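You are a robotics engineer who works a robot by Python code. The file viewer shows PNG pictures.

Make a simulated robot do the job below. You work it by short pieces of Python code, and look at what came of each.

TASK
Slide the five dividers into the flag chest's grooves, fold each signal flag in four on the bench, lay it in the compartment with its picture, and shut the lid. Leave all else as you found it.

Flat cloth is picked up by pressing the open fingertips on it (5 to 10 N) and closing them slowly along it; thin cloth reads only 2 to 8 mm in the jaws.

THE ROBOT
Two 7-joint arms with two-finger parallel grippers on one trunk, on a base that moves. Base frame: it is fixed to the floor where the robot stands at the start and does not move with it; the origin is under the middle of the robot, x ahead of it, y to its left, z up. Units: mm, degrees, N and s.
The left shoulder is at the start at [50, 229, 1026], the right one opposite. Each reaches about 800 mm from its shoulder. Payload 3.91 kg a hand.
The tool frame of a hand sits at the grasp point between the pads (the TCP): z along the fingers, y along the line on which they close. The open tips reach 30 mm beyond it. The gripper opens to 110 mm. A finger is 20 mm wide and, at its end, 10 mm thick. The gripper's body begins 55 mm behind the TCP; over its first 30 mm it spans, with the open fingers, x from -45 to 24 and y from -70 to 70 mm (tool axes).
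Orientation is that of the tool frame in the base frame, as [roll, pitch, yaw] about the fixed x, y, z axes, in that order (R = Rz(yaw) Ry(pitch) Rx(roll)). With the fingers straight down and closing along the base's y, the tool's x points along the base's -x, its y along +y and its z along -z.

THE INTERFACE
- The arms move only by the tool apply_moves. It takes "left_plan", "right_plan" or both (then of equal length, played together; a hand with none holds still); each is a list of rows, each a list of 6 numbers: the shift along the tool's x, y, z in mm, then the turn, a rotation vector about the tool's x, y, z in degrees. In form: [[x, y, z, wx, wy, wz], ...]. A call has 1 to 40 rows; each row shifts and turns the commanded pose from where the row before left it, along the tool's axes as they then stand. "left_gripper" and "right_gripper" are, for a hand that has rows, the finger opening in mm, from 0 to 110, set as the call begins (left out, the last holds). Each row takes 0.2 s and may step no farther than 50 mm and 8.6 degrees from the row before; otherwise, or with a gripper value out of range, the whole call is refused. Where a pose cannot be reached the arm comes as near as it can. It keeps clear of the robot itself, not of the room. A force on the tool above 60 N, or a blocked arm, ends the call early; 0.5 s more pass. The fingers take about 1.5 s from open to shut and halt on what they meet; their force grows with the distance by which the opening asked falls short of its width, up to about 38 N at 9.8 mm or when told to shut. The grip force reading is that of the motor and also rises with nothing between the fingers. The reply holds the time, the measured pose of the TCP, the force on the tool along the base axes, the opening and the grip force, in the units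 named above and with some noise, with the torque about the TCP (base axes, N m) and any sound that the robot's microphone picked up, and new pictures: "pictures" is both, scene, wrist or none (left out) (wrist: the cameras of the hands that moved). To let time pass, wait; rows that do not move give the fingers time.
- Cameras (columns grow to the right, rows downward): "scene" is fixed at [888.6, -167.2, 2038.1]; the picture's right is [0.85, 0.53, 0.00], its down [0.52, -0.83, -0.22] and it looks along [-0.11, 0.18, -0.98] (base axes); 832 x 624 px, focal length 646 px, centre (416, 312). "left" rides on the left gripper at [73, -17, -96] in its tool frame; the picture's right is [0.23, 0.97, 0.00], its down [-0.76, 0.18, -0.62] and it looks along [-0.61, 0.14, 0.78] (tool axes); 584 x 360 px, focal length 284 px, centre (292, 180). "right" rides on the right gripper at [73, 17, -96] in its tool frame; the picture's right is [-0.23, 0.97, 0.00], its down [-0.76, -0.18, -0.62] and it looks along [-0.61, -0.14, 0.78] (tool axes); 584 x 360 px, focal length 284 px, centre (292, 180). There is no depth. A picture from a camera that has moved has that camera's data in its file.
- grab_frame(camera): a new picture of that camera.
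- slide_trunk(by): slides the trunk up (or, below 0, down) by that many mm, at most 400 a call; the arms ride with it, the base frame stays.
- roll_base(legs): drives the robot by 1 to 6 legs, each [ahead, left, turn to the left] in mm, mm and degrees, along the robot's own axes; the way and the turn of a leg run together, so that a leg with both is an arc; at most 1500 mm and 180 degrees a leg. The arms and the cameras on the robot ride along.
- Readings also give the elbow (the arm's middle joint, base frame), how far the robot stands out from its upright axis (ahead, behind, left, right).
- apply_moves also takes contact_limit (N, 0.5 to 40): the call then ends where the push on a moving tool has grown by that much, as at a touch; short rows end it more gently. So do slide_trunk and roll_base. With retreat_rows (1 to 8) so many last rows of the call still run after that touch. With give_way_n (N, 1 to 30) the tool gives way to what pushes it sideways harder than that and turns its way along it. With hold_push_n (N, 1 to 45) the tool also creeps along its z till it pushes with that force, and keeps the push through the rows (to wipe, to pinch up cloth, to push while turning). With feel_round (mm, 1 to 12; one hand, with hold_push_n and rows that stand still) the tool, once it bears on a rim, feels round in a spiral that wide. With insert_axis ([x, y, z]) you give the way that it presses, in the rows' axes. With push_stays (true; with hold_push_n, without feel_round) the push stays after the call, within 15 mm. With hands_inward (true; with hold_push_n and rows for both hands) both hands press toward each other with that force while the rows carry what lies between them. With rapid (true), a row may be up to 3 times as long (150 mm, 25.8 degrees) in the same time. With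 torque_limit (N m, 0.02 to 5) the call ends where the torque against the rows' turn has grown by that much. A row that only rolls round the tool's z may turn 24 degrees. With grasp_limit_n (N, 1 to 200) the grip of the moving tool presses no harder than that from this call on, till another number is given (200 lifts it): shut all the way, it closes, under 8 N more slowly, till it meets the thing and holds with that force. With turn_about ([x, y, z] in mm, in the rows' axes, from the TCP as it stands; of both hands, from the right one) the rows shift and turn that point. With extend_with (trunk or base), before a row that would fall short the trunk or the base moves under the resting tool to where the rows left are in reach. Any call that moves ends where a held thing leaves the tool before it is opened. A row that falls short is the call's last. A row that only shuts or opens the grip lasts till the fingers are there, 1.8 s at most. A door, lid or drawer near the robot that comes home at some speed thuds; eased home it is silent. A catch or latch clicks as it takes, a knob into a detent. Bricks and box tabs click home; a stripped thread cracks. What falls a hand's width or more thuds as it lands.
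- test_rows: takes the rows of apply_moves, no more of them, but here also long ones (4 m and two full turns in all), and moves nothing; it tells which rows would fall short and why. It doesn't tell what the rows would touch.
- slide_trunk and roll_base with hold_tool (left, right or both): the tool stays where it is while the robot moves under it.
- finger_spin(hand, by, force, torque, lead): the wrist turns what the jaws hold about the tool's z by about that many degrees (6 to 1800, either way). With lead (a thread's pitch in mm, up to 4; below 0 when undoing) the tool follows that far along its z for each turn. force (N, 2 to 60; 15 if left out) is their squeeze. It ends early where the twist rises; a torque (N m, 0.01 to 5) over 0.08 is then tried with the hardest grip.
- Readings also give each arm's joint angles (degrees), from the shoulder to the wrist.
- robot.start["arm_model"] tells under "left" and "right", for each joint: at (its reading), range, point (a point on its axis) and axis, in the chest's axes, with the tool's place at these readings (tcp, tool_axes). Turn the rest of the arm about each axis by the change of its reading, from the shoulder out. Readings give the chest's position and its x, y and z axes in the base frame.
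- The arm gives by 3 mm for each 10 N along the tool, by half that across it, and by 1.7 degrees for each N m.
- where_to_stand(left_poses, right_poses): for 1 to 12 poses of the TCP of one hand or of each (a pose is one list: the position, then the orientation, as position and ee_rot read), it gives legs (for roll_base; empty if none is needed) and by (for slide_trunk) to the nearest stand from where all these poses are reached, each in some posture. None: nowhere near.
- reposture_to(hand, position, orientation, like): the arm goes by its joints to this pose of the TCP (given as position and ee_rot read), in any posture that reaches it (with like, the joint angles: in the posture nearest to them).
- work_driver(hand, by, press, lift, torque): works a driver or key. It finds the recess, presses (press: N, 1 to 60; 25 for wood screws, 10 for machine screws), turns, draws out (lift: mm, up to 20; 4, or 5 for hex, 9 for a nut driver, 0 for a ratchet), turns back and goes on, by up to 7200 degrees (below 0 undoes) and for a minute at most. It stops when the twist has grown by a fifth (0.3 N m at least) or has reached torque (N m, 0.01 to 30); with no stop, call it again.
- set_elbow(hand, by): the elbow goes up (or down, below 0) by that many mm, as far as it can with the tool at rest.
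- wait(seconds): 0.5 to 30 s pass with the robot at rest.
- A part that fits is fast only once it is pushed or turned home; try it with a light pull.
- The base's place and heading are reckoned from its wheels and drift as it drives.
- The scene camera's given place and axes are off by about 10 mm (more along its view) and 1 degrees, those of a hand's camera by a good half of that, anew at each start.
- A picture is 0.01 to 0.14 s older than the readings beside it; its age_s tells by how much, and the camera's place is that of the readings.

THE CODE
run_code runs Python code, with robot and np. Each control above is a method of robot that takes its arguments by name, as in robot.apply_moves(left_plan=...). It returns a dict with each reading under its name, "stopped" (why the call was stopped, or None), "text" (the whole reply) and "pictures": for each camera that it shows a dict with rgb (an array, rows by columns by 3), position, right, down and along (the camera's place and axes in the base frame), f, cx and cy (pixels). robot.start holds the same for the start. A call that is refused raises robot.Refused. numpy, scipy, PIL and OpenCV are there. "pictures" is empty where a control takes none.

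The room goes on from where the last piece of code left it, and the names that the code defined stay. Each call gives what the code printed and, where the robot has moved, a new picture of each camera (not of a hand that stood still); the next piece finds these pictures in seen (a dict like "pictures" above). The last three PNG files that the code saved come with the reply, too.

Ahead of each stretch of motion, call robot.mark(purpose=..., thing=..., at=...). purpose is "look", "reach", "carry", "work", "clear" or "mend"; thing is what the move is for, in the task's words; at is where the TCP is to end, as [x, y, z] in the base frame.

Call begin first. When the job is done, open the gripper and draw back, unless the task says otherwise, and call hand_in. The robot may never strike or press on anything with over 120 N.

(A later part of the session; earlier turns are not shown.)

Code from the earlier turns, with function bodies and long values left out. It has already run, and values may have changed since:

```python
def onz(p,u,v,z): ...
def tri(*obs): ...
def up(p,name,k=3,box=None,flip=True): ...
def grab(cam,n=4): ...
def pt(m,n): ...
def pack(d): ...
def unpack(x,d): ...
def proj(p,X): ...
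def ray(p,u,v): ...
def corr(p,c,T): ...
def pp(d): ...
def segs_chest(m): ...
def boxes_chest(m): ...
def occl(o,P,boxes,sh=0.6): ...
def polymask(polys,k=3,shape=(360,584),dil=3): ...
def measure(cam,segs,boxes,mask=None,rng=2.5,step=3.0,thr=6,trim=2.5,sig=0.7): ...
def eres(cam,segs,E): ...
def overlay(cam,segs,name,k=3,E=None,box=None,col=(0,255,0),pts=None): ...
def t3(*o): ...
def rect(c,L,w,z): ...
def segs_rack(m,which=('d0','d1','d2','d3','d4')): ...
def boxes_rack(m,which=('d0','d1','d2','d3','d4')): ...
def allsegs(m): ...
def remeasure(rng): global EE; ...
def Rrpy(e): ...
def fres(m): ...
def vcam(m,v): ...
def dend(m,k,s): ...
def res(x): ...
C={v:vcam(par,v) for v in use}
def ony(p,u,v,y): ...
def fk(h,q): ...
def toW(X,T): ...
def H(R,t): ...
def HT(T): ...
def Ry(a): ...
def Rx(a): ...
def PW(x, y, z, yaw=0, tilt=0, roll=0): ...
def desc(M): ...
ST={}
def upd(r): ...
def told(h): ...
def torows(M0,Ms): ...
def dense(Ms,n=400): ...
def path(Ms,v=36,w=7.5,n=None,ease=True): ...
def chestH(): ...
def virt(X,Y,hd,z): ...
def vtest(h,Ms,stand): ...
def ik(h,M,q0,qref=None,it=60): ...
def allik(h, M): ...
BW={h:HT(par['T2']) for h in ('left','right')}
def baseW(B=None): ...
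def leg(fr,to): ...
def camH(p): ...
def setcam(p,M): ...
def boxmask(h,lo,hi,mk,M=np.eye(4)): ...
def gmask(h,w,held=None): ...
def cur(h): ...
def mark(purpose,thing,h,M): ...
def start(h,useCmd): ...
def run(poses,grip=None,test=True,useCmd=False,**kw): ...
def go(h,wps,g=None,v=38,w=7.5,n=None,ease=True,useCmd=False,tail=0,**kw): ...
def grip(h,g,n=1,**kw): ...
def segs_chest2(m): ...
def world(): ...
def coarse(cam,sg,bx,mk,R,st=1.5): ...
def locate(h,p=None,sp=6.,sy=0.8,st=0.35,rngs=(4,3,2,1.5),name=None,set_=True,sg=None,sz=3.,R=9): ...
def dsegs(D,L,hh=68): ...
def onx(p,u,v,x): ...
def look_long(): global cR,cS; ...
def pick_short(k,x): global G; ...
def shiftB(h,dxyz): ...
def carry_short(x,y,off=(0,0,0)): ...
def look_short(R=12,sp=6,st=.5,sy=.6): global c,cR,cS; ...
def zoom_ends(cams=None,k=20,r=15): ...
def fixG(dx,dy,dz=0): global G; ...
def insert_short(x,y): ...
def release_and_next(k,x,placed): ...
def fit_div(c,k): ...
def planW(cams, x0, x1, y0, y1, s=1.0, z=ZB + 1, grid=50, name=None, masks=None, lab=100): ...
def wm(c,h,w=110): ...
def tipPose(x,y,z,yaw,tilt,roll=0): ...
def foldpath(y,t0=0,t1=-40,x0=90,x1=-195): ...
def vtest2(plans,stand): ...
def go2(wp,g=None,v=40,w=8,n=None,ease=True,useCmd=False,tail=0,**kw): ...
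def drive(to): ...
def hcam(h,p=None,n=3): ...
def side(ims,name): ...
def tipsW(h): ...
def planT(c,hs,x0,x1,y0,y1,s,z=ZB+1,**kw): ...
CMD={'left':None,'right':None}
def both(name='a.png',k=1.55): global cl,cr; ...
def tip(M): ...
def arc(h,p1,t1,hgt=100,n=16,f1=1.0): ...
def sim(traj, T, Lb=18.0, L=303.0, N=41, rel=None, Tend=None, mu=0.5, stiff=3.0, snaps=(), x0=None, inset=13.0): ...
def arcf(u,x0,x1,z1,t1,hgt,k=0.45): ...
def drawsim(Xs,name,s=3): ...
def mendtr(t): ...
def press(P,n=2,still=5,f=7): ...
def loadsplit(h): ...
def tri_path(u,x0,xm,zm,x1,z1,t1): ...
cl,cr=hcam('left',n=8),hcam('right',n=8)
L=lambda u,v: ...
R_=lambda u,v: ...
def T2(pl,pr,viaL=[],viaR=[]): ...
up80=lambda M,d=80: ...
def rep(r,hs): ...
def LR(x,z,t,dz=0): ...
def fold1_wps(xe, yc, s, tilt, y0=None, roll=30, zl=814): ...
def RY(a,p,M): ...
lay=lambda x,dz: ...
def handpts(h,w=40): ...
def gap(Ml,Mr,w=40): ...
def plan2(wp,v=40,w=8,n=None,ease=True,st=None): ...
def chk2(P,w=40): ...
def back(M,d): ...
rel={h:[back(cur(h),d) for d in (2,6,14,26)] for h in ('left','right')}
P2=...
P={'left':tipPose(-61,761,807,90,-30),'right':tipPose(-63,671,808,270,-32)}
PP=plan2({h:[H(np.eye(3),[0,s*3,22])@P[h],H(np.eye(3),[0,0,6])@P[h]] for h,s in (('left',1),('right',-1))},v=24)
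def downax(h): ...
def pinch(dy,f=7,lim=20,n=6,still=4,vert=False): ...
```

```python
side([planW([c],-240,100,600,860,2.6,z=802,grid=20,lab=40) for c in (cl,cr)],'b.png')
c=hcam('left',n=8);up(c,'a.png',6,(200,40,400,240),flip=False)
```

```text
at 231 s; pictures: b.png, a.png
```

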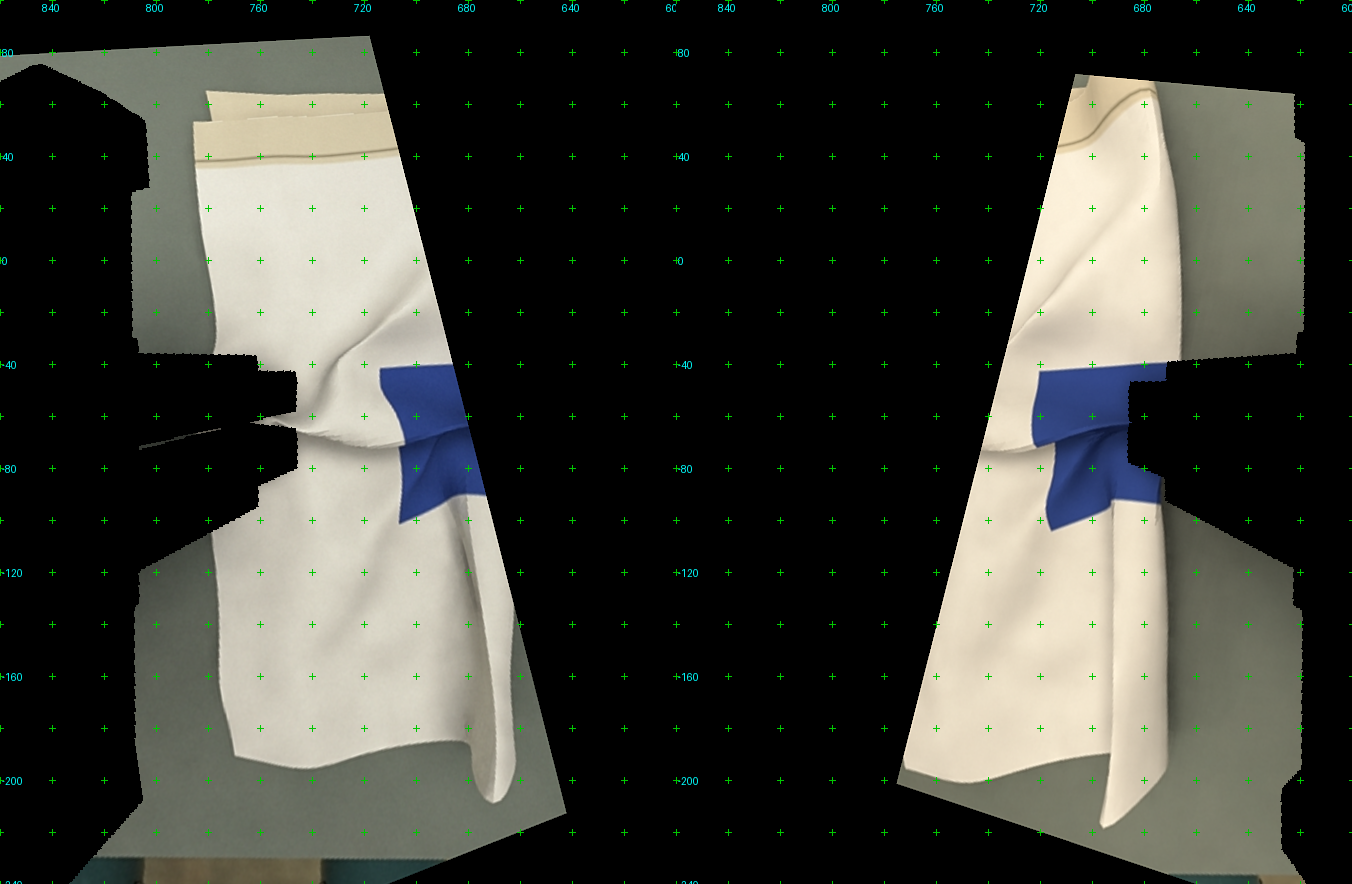

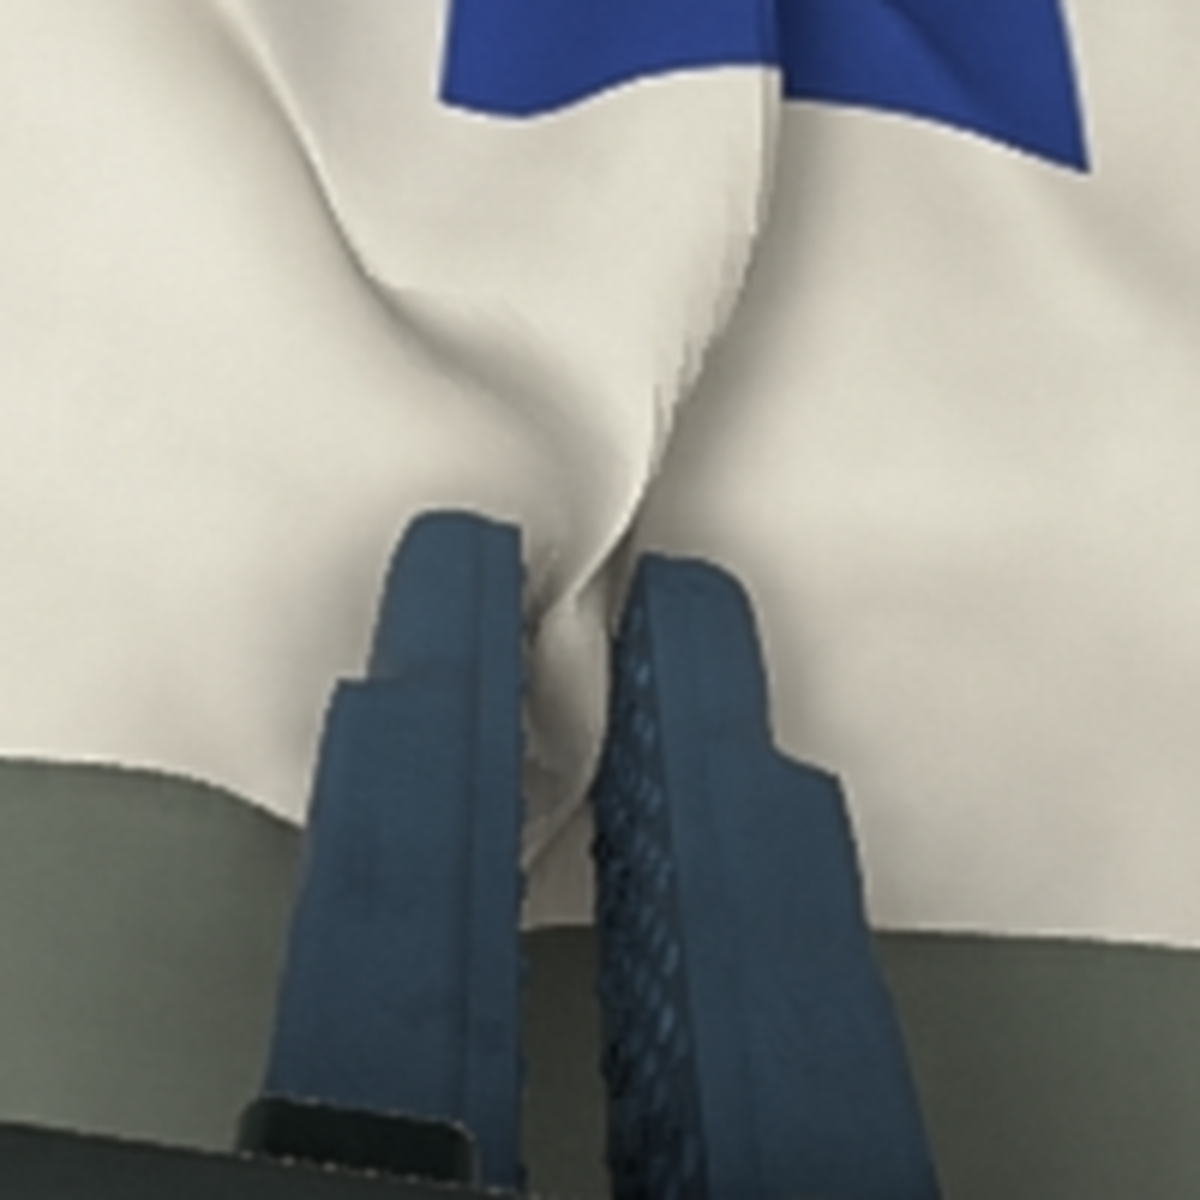

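```python
M0={h:cur(h) for h in ('left','right')};T0={h:tip(M0[h]) for h in M0}
def at2(h,x,z,a,dy=0):
    M=M0[h].copy();M[:3,3]-=T0[h]
    return H(Ry(a),[x,T0[h][1]+dy+(2 if h=='left' else -2),z+(T0[h][2]-807)])@M
up_=lambda h:[at2(h,-56,850,0,5),at2(h,-30,920,-3,15),at2(h,0,958,-6,25)]
dn_=lambda h:[at2(h,-50,932,-10,25),at2(h,-120,872,-18,25),at2(h,-178,815,-25,25)]
print(robot.test_rows(**{h+'_plan':torows(cur(h),up_(h)+dn_(h)) for h in M0})['text'])
mark('work','signal flag S','left',up_('left')[-1])
go2({h:up_(h) for h in M0},v=24,tail=1)
both('a.png')
```

```text
every row is in reach
left [ -3.1  798.06 978.3   86.5  -29.8   -6.9 ] tip [ -0.4 783.1 952.5] F [ 0.3 -0.3 -0.4] w 3.7 g 18.3 q [86, 28, -86, 86, -82, 64, -36] elb [-195. 1138. 1132.]
right [ -3.11 681.58 980.4  -86.6  -31.7    6.9 ] tip [ -0.4 697.4 955.1] F [0.3 0.5 0.1] w 3.4 g 19.7 q [91, 41, -93, 90, -70, 60, -48] elb [-234.  370. 1154.]
t 233.2 chest z 1150.5 stopped: None []
at 233 s; pictures: scene, right, left, a.png
```

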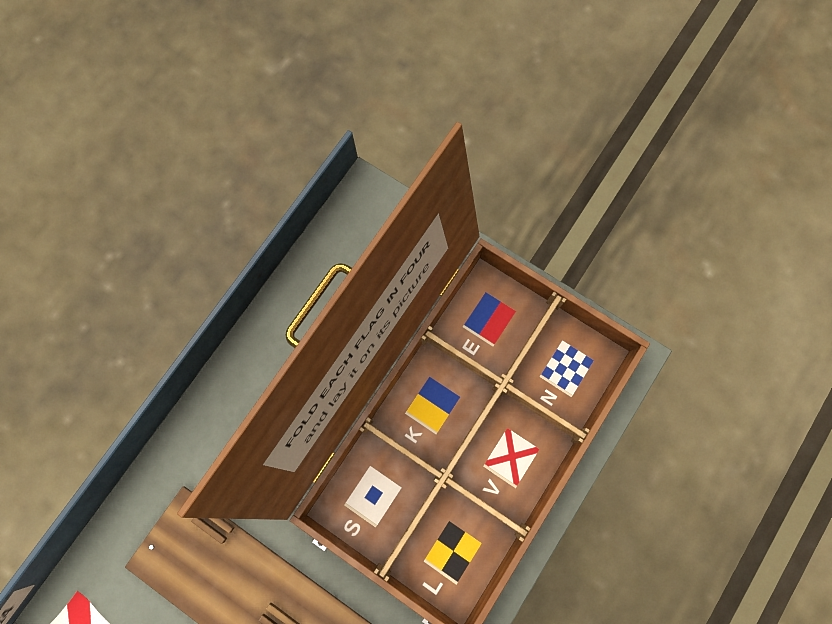

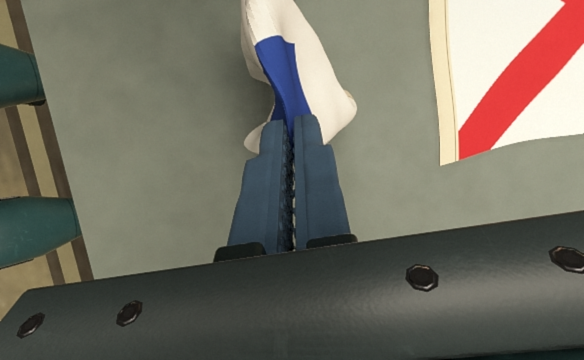

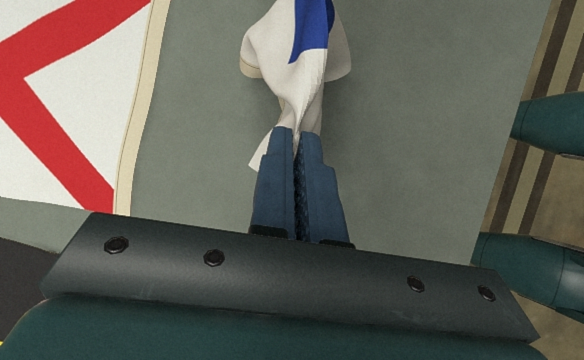

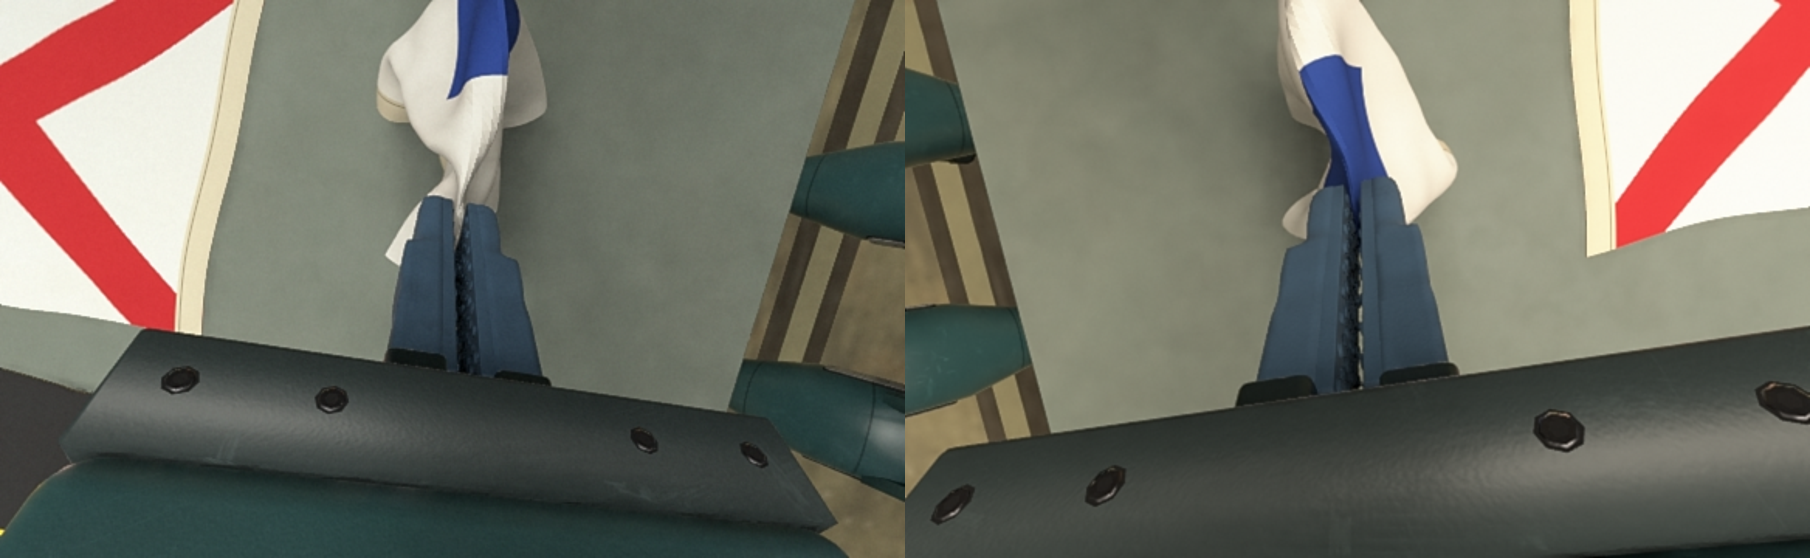

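```python
mark('work','signal flag S','left',dn_('left')[-1])
go2({h:dn_(h) for h in M0},v=24)
both('a.png')
```

```text
left [-188.4   799.48  838.     75.8   -27.5   -28.8 ] tip [-177.4  784.2  814.7] F [ 0.6 -1.   0.4] w 3.7 g 18.6 q [65, 40, -101, 130, -152, 55, 9] elb [-252. 1194. 1035.]
right [-188.66  680.66  840.2   -75.    -29.3    29.9 ] tip [-177.5  696.8  817.5] F [0.3 0.9 0.2] w 3.4 g 19.6 q [66, 60, -104, 134, -149, 39, -2] elb [-326.  298. 1073.]
t 236.3 chest z 1146.1 stopped: None []
at 236 s; pictures: scene, right, left, a.png
```

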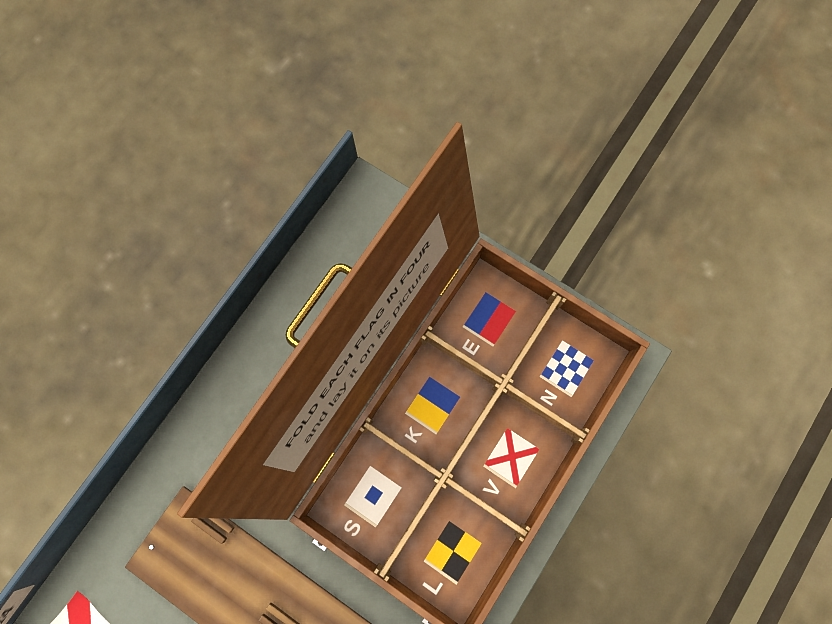

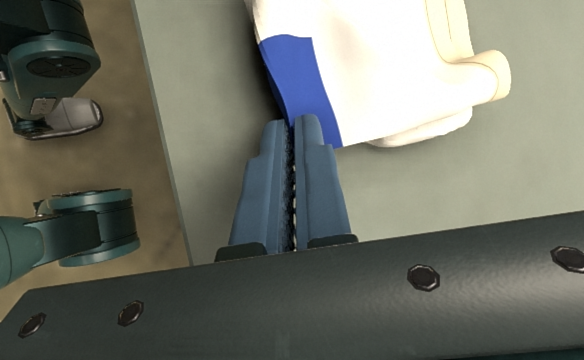

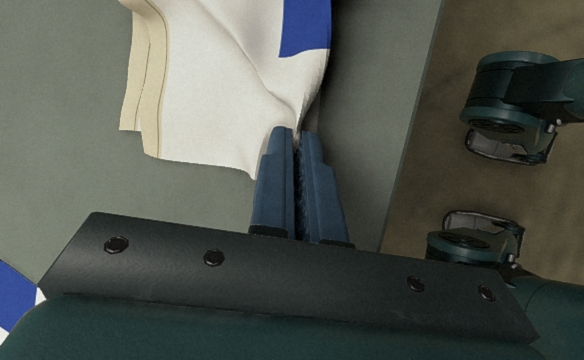

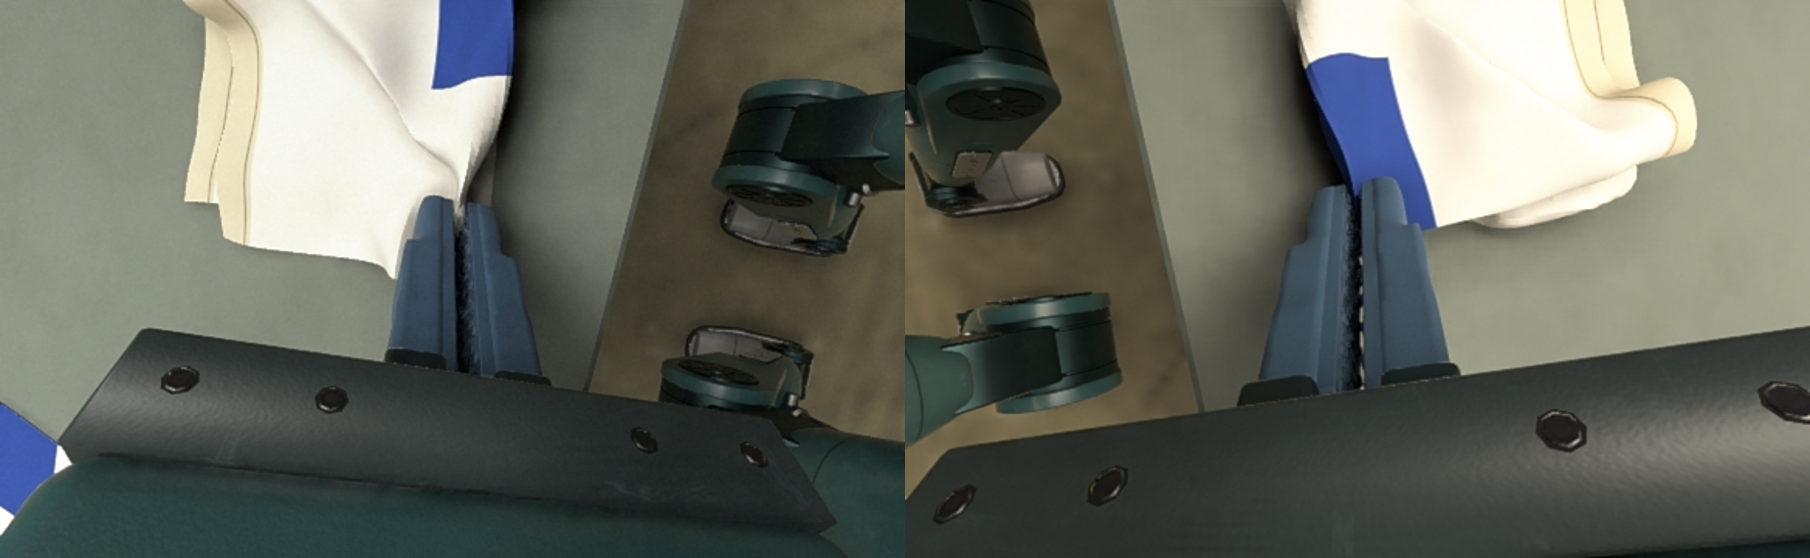

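```python
rel={h:[H(np.eye(3),[-d*.35,s*d*.25,d])@cur(h) for d in (2,6,14,26)] for h,s in (('left',1),('right',-1))}
mark('clear','signal flag S','left',rel['left'][-1])
Lp=RY(-22,[-190,745,868],tipPose(0,0,0,90,-12))
Rp=PW(-150,520,985,185,-12,-30)
P2=plan2({'left':[RY(-24,[-192,790,866],tipPose(0,0,0,90,-27)),RY(-23,[-191,775,870],tipPose(0,0,0,90,-22)),Lp],'right':[RY(-18,[-185,640,885],tipPose(0,0,0,262,-30)),PW(-165,560,955,225,-20,-18),Rp]},st={h:rel[h][-1] for h in rel},v=36)
chk2({h:rel[h]+P2[h] for h in rel})
run(rel,{'left':36,'right':36})
mark('reach','signal flag S','left',Lp)
run(P2,{'left':60,'right':80})
both('a.png')
side([planW([c],-240,20,620,860,2.8,z=806,grid=20,lab=40) for c in (cl,cr)],'b.png')
```

```text
gaps [36, 38, 42, 48, 61, 83, 103, 115, 125, 133, 128, 125, 123, 123, 123, 126, 127, 124, 122]
every row is in reach
left [-197.62  806.64  864.2    75.8   -27.5   -28.7 ] tip [-186.6  791.3  840.9] F [ 0.6 -0.   0. ] w 35.7 g 0.0 q [67, 42, -100, 135, -150, 58, 9] elb [-254. 1201. 1048.]
right [-197.94  674.34  866.    -75.    -29.3    30.  ] tip [-186.7  690.5  843.3] F [ 0.2 -0.3  0.1] w 36.4 g 0.0 q [71, 63, -105, 139, -146, 41, -3] elb [-334.  290. 1091.]
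t 237.6 chest z 1146.9 stopped: None []
left [-200.86  750.38  895.3    85.5   -11.    -22.4 ] tip [-189.9  744.2  868.1] F [ 0.3  0.1 -0.1] w 59.8 g 0.1 q [76, 16, -96, 126, -131, 86, 19] elb [-184. 1078. 1073.]
right [-149.09  521.16  985.7  -174.6   -11.9   -29.5 ] tip [-145.1  536.4  960.2] F [0.1 0.4 0.1] w 79.6 g 0.1 q [92, 83, -93, 121, -70, 65, 25] elb [-421.  253. 1151.]
t 241.1 chest z 1149.8 stopped: None []
at 241 s; pictures: scene, right, left, a.png, b.png
```

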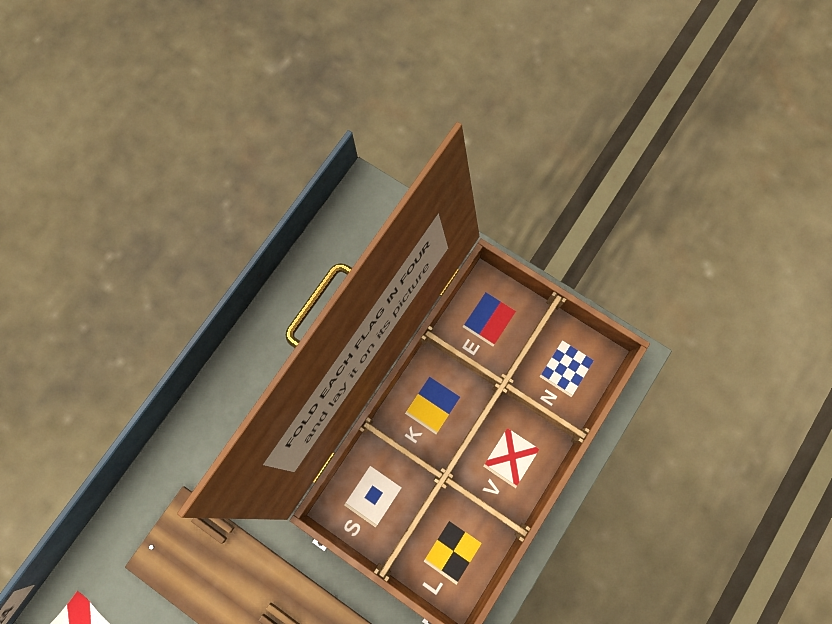

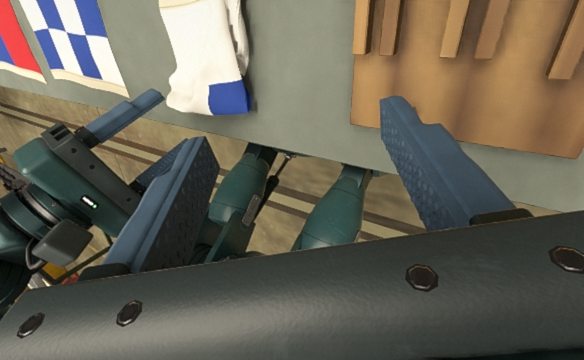

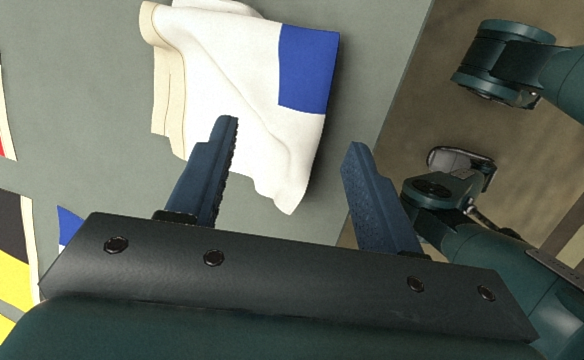

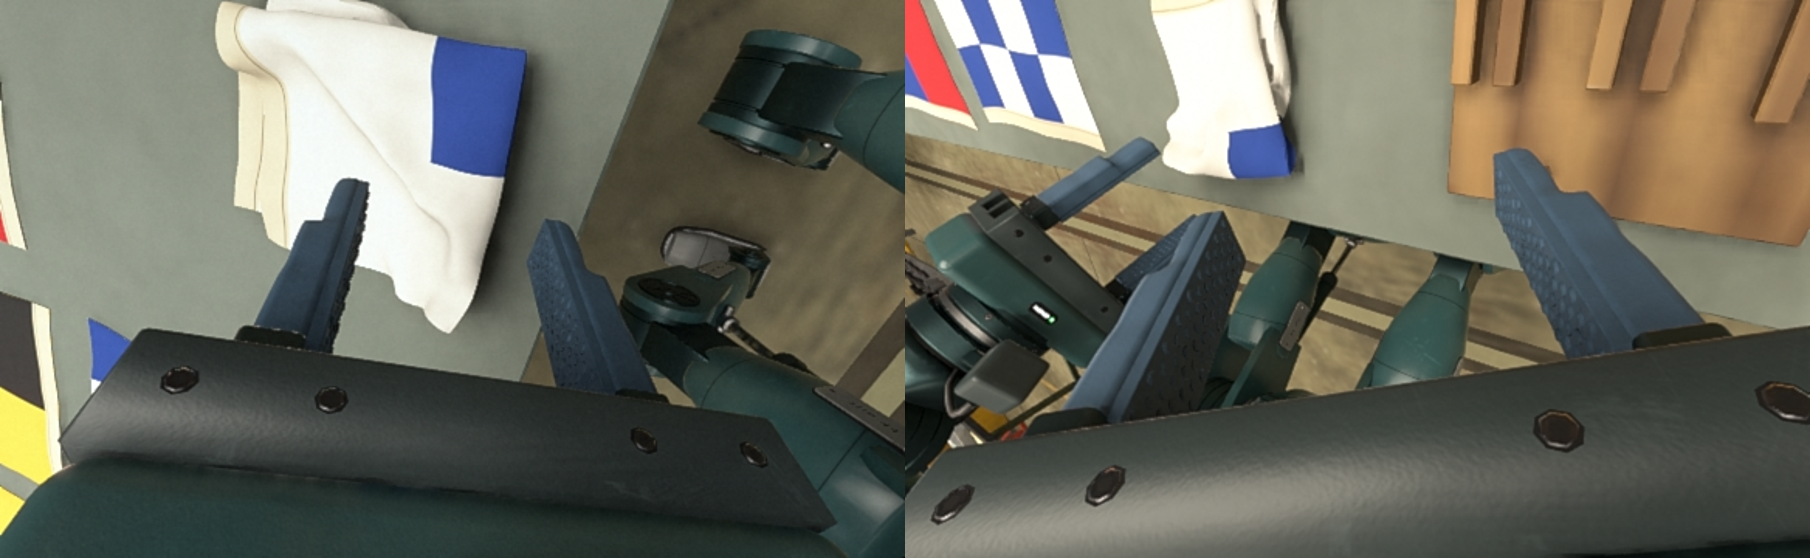

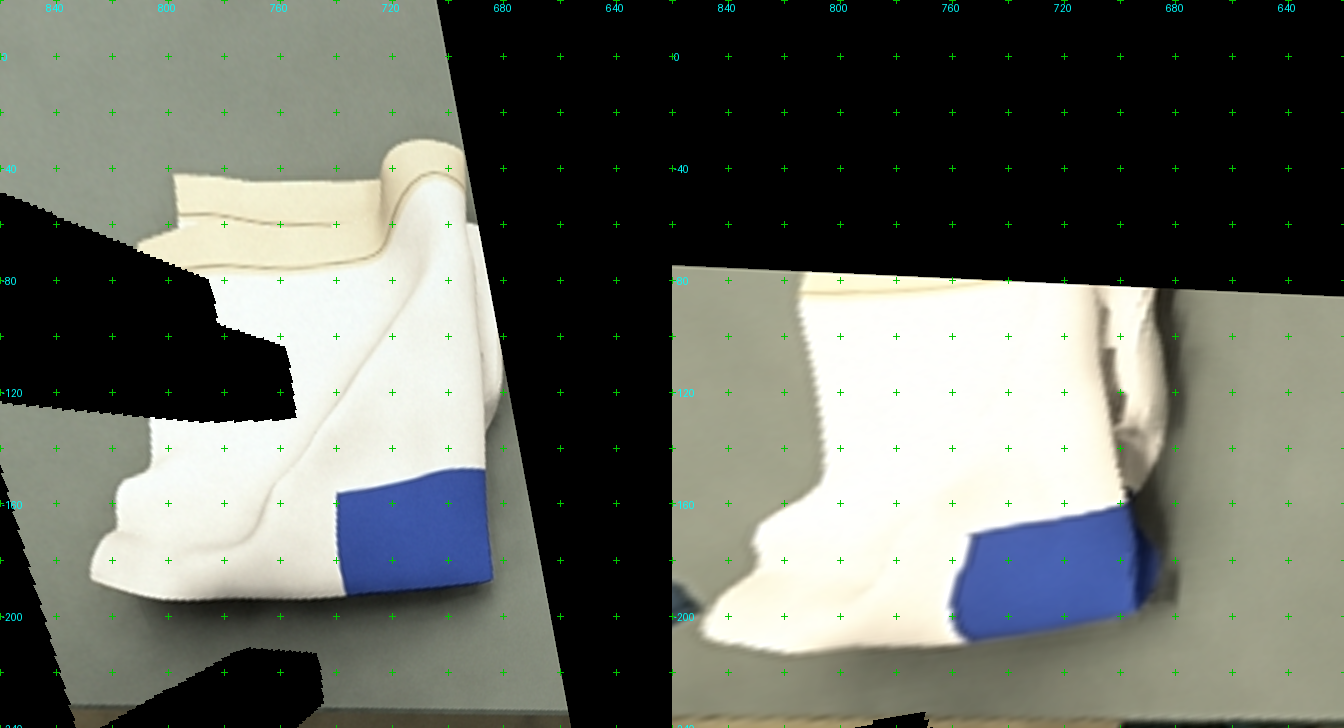

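```python
print(tri((cl,338,32),(cr,248,113)),tri((cl,324,114),(cr,213,114)),tri((cl,279,104),(cr,209,86)),tri((cl,281,23),(cr,240,80)),tri((cl,288,214),(cr,166,103)))
print(cl['position'],cr['position'])
```

```text
(array([-190.82,  683.3 ,  821.  ]), [2.4, 2.4]) (array([-196.64,  730.61,  829.69]), [1.5, 1.5]) (array([-164.71,  733.66,  825.61]), [1.6, 1.6]) (array([-154.82,  686.44,  823.79]), [1.7, 1.7]) (array([-191.15,  807.35,  835.53]), [0.6, 0.6])
[-224.64  694.27 1010.21] [ -94.78  470.56 1066.98]
at 241 s; pictures: none, as the robot has not moved
```

```python
O=lambda p,a=-24,t=-12:RY(a,p,tipPose(0,0,0,90,t))
G0=O([-184,745,823]);G1=O([-169,745,813])
Cp=tipPose(-20,1040,1025,180,-12)
print(robot.test_rows(left_plan=torows(cur('left'),[G0,G1,O([-165,760,900],-15),tipPose(-110,880,990,135,-12),Cp]))['text'])
mark('reach','signal flag S','left',G1)
go('left',[O([-190,745,838]),G0],v=22)
Ms=[O([-184+15*min(1,k/6),745,823-10*min(1,max(0,k-2)/7)]) for k in range(1,12)]
run({'left':Ms},{'left':0},grasp_limit_n=20)
both('a.png')
```

```text
every row is in reach
left [-196.47  751.65  849.1    85.1   -10.8   -24.6 ] tip [-184.5  745.5  822.3] F [0.3 0.1 0.1] w 59.8 g 0.0 q [72, 16, -102, 123, -141, 83, 20] elb [-191. 1079. 1050.]
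t 242.2 chest z 1149.8 stopped: None []
left [-180.47  750.65  840.3    85.1   -11.1   -24.9 ] tip [-168.3  744.3  813.6] F [0.4 0.2 1.2] w 2.7 g 36.1 q [71, 17, -102, 120, -142, 80, 17] elb [-193. 1082. 1048.]
t 244.8 chest z 1149.8 stopped: None []
at 245 s; pictures: scene, left, a.png
```

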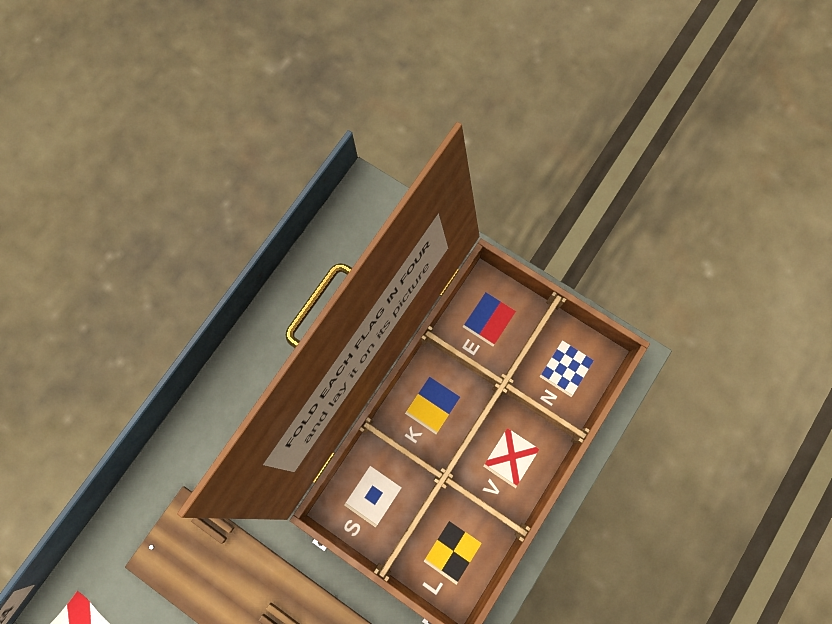

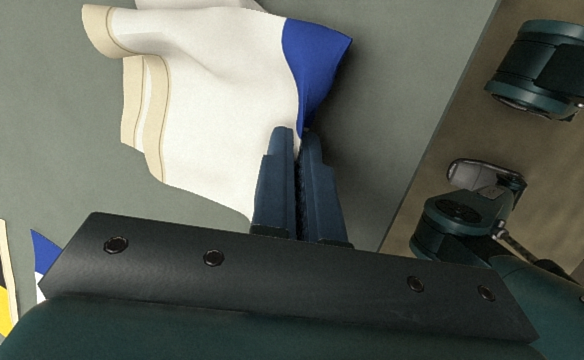

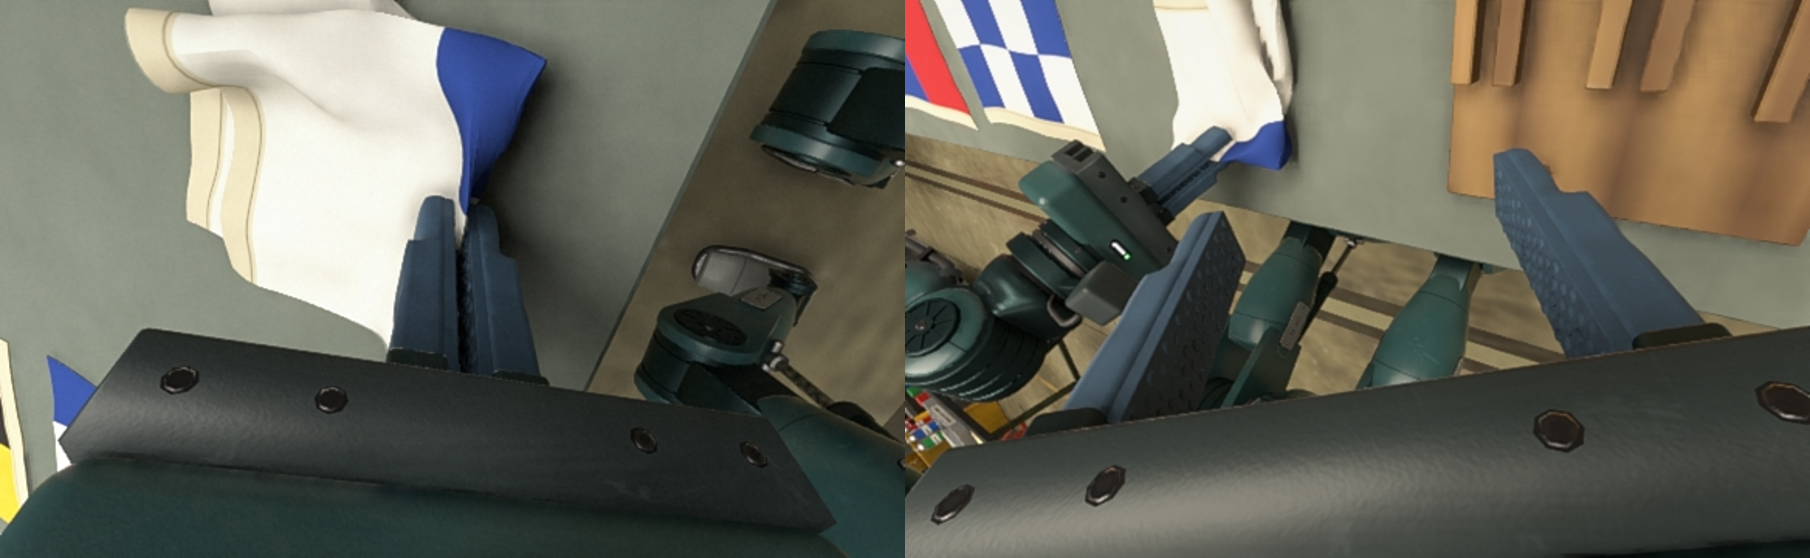

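```python
Cm=tipPose(-130,790,975,140,-12)
mark('carry','signal flag S','left',Cm)
go('left',[O([-160,750,880],-16),Cm],v=26)
both('a.png')
up(cr,'b.png',5,(0,0,260,200),flip=False)
```

```text
left [-133.74  793.35 1004.2   139.9   -11.7     0.  ] tip [-129.1  789.4  974.8] F [-0.   0.1 -0.2] w 3.1 g 19.7 q [85, 22, -77, 113, -99, 94, 48] elb [-185. 1112. 1128.]
t 247.7 chest z 1147.5 stopped: None []
at 248 s; pictures: scene, left, a.png, b.png
```

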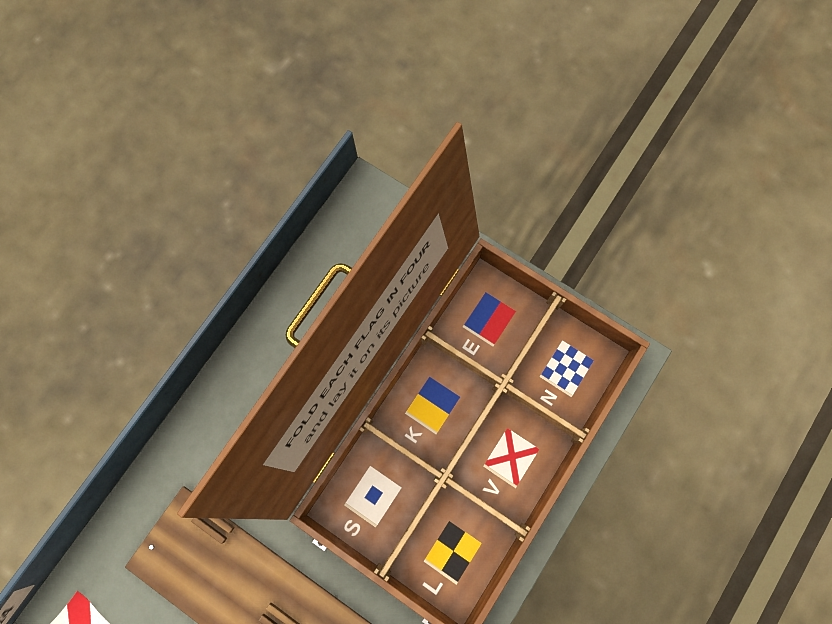

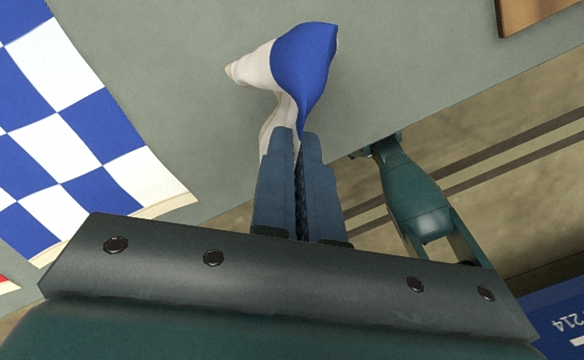

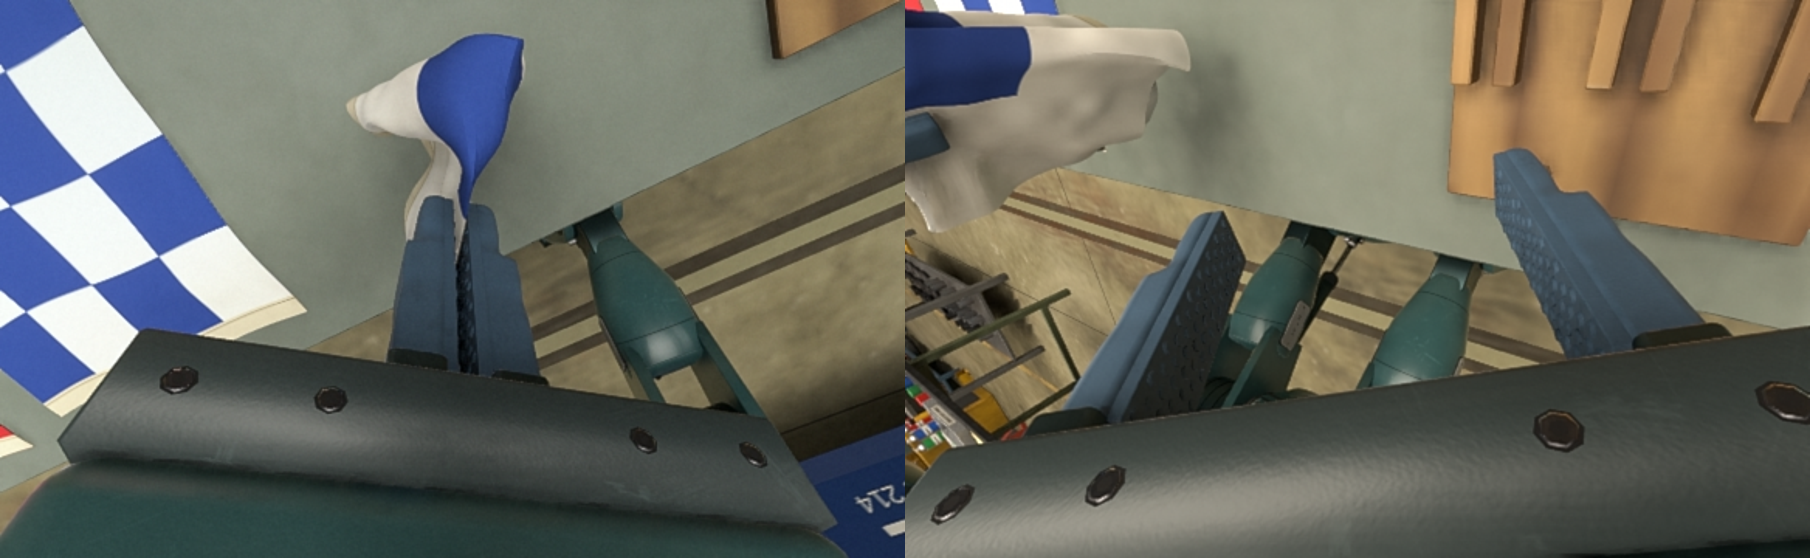

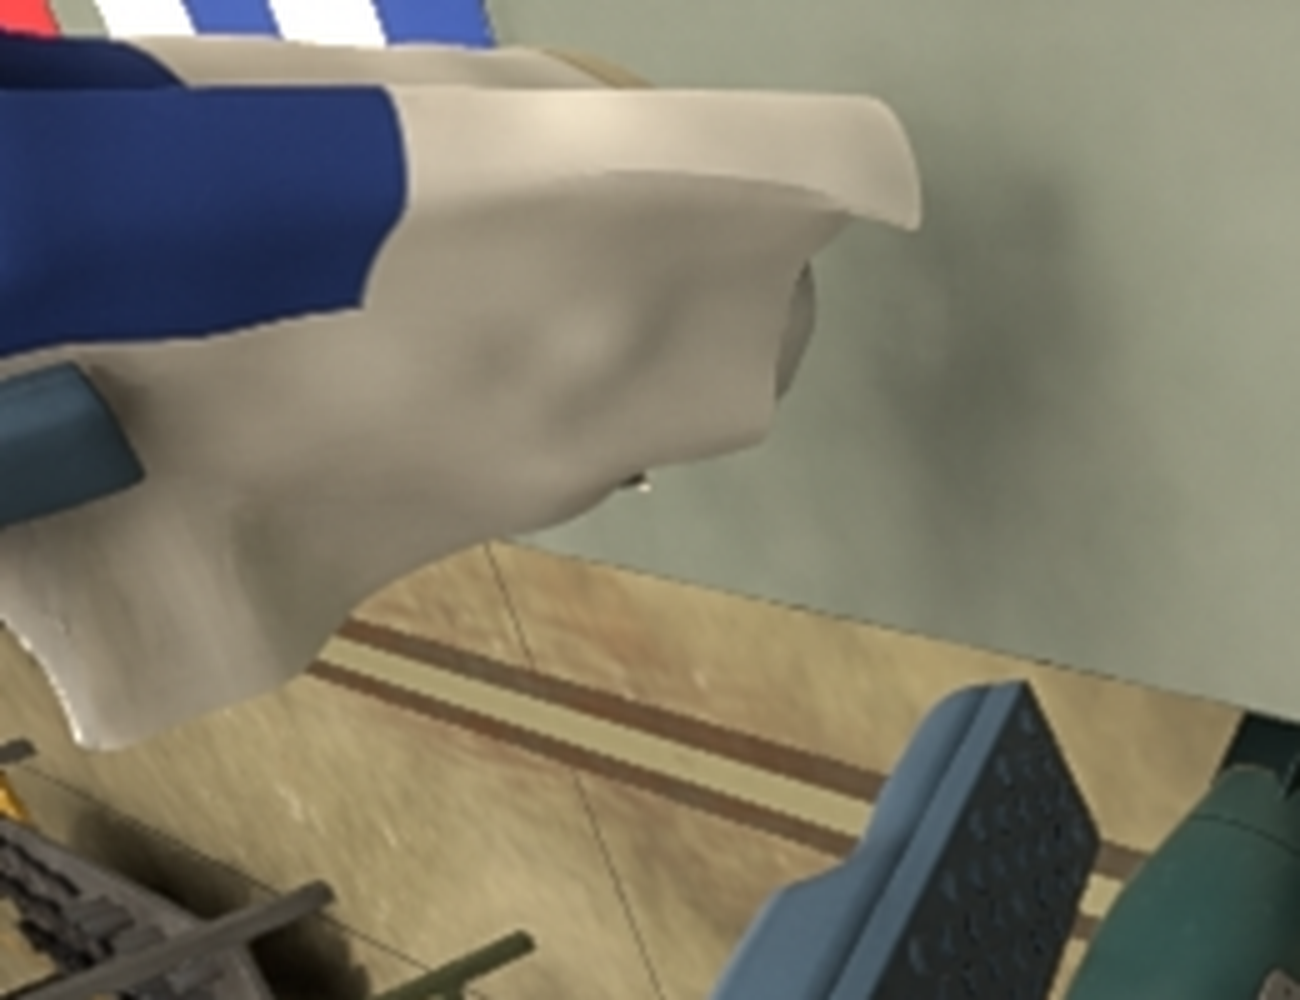

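```python
b=baseW(BW['left']);print(b,baseW())
Cp=tipPose(b[0]+520,b[1]+275,1015,180,-12)
mark('carry','signal flag S','left',Cp)
go('left',[Cp],v=42)
mark('carry','signal flag S','left',[66,335,1044])
r=drive((-454,60,0))
print(desc(cur('left')),desc(cur('right')),ST['left_gripper_width'])
both('a.png')
```

```text
[-528.    782.29   -0.1 ] [-530.    787.99   -0.1 ]
left [ -14.4  1058.13 1043.4   179.8   -12.      0.3 ] tip [  -8.2 1058.  1014.1] F [ 0.2  0.2 -0.1] w 3.1 g 19.6 q [87, 52, -70, 97, -98, 98, 42] elb [-274. 1245. 1142.]
t 250.1 chest z 1147.5 stopped: None []
leg [  76.6 -727.9    0.1] -> [-450.37   32.48   -0.7 ] stopped None []
[  66.69  298.35 1043.7   179.3   -12.      0.3 ] [ -72.32 -237.68  985.5  -175.1   -11.9   -29.6 ] 3.1
at 257 s; pictures: scene, right, left, a.png
```

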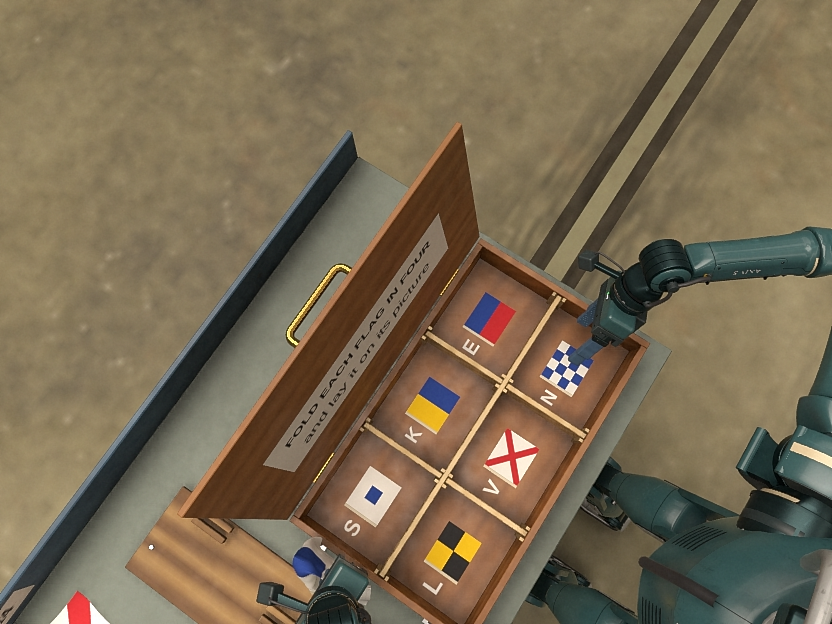

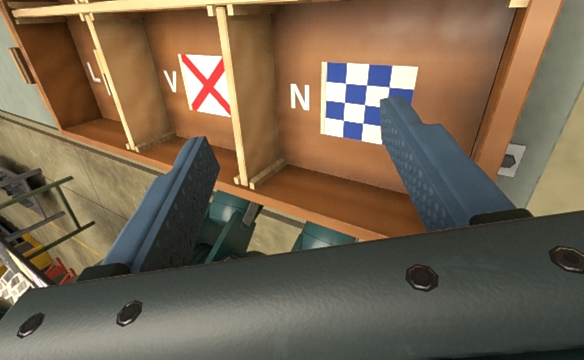

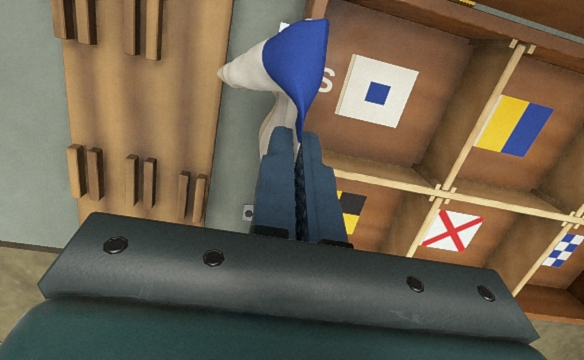

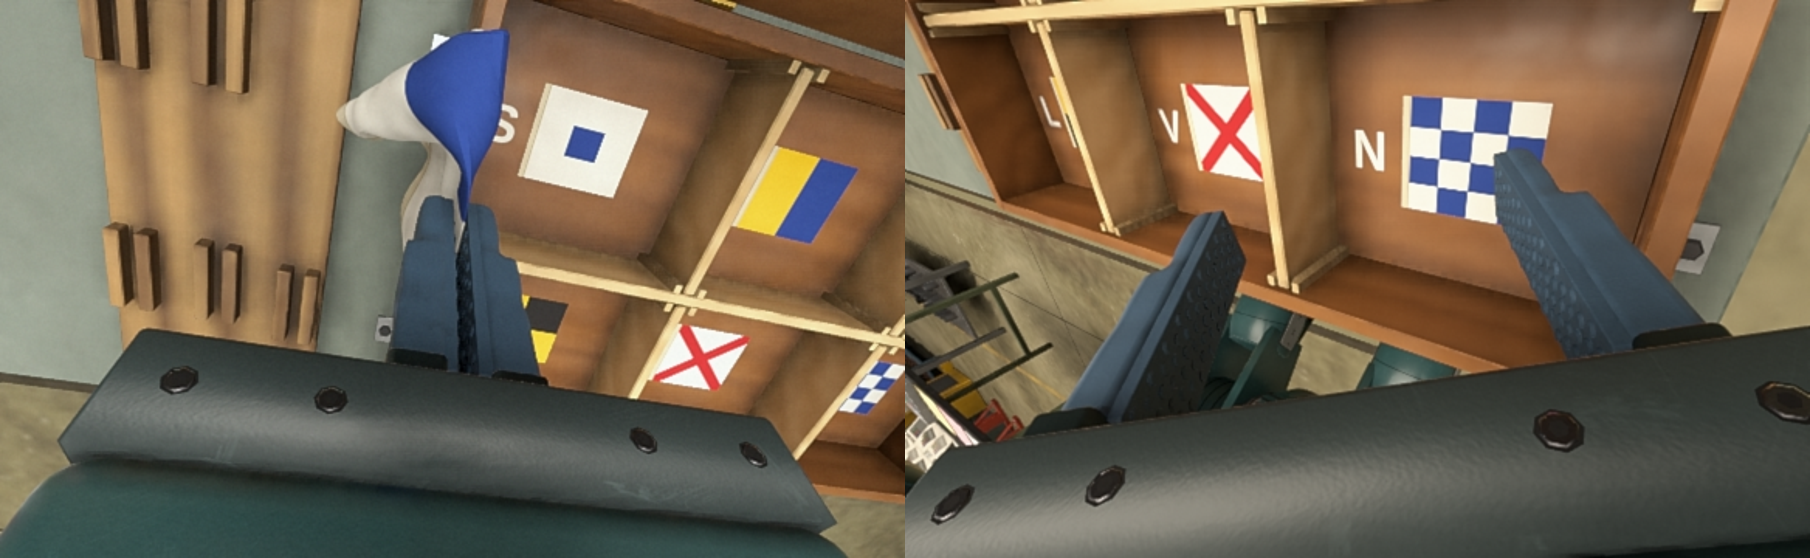

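```python
BWold={h:BW[h].copy() for h in BW}
cl=locate('left',R=24,name='a.png');cr=locate('right',R=24,name='b.png')
S=dict(C['S']);S['rgb']=grab('scene',3)['rgb']
up(S,'c.png',6,(260,510,400,624),flip=False)
for z in (1030,1010): print(onz(cl,327,20,z))
print(onz(cl,218,74,900))
```

```text
locate left: n=310 med=0.26 in=0.73 delta [-3.03 18.5  -1.06 -0.19 -0.47  1.44] sd [0.48 0.28 0.24 0.04 0.11 0.05] pose [  63.66  316.85 1042.64 -179.21  -12.47    0.5 ]
locate right: n=367 med=0.32 in=0.70 delta [ 7.25  4.76 -3.4   0.16 -0.05  0.67] sd [0.54 0.12 0.29 0.04 0.18 0.04] pose [ -65.06 -232.92  982.1  -174.46  -11.96  -29.76]
[ 129.55  318.48 1030.  ]
[ 131.3   315.23 1010.  ]
[ 80.47 376.17 900.  ]
at 257 s; pictures: a.png, b.png, c.png
```

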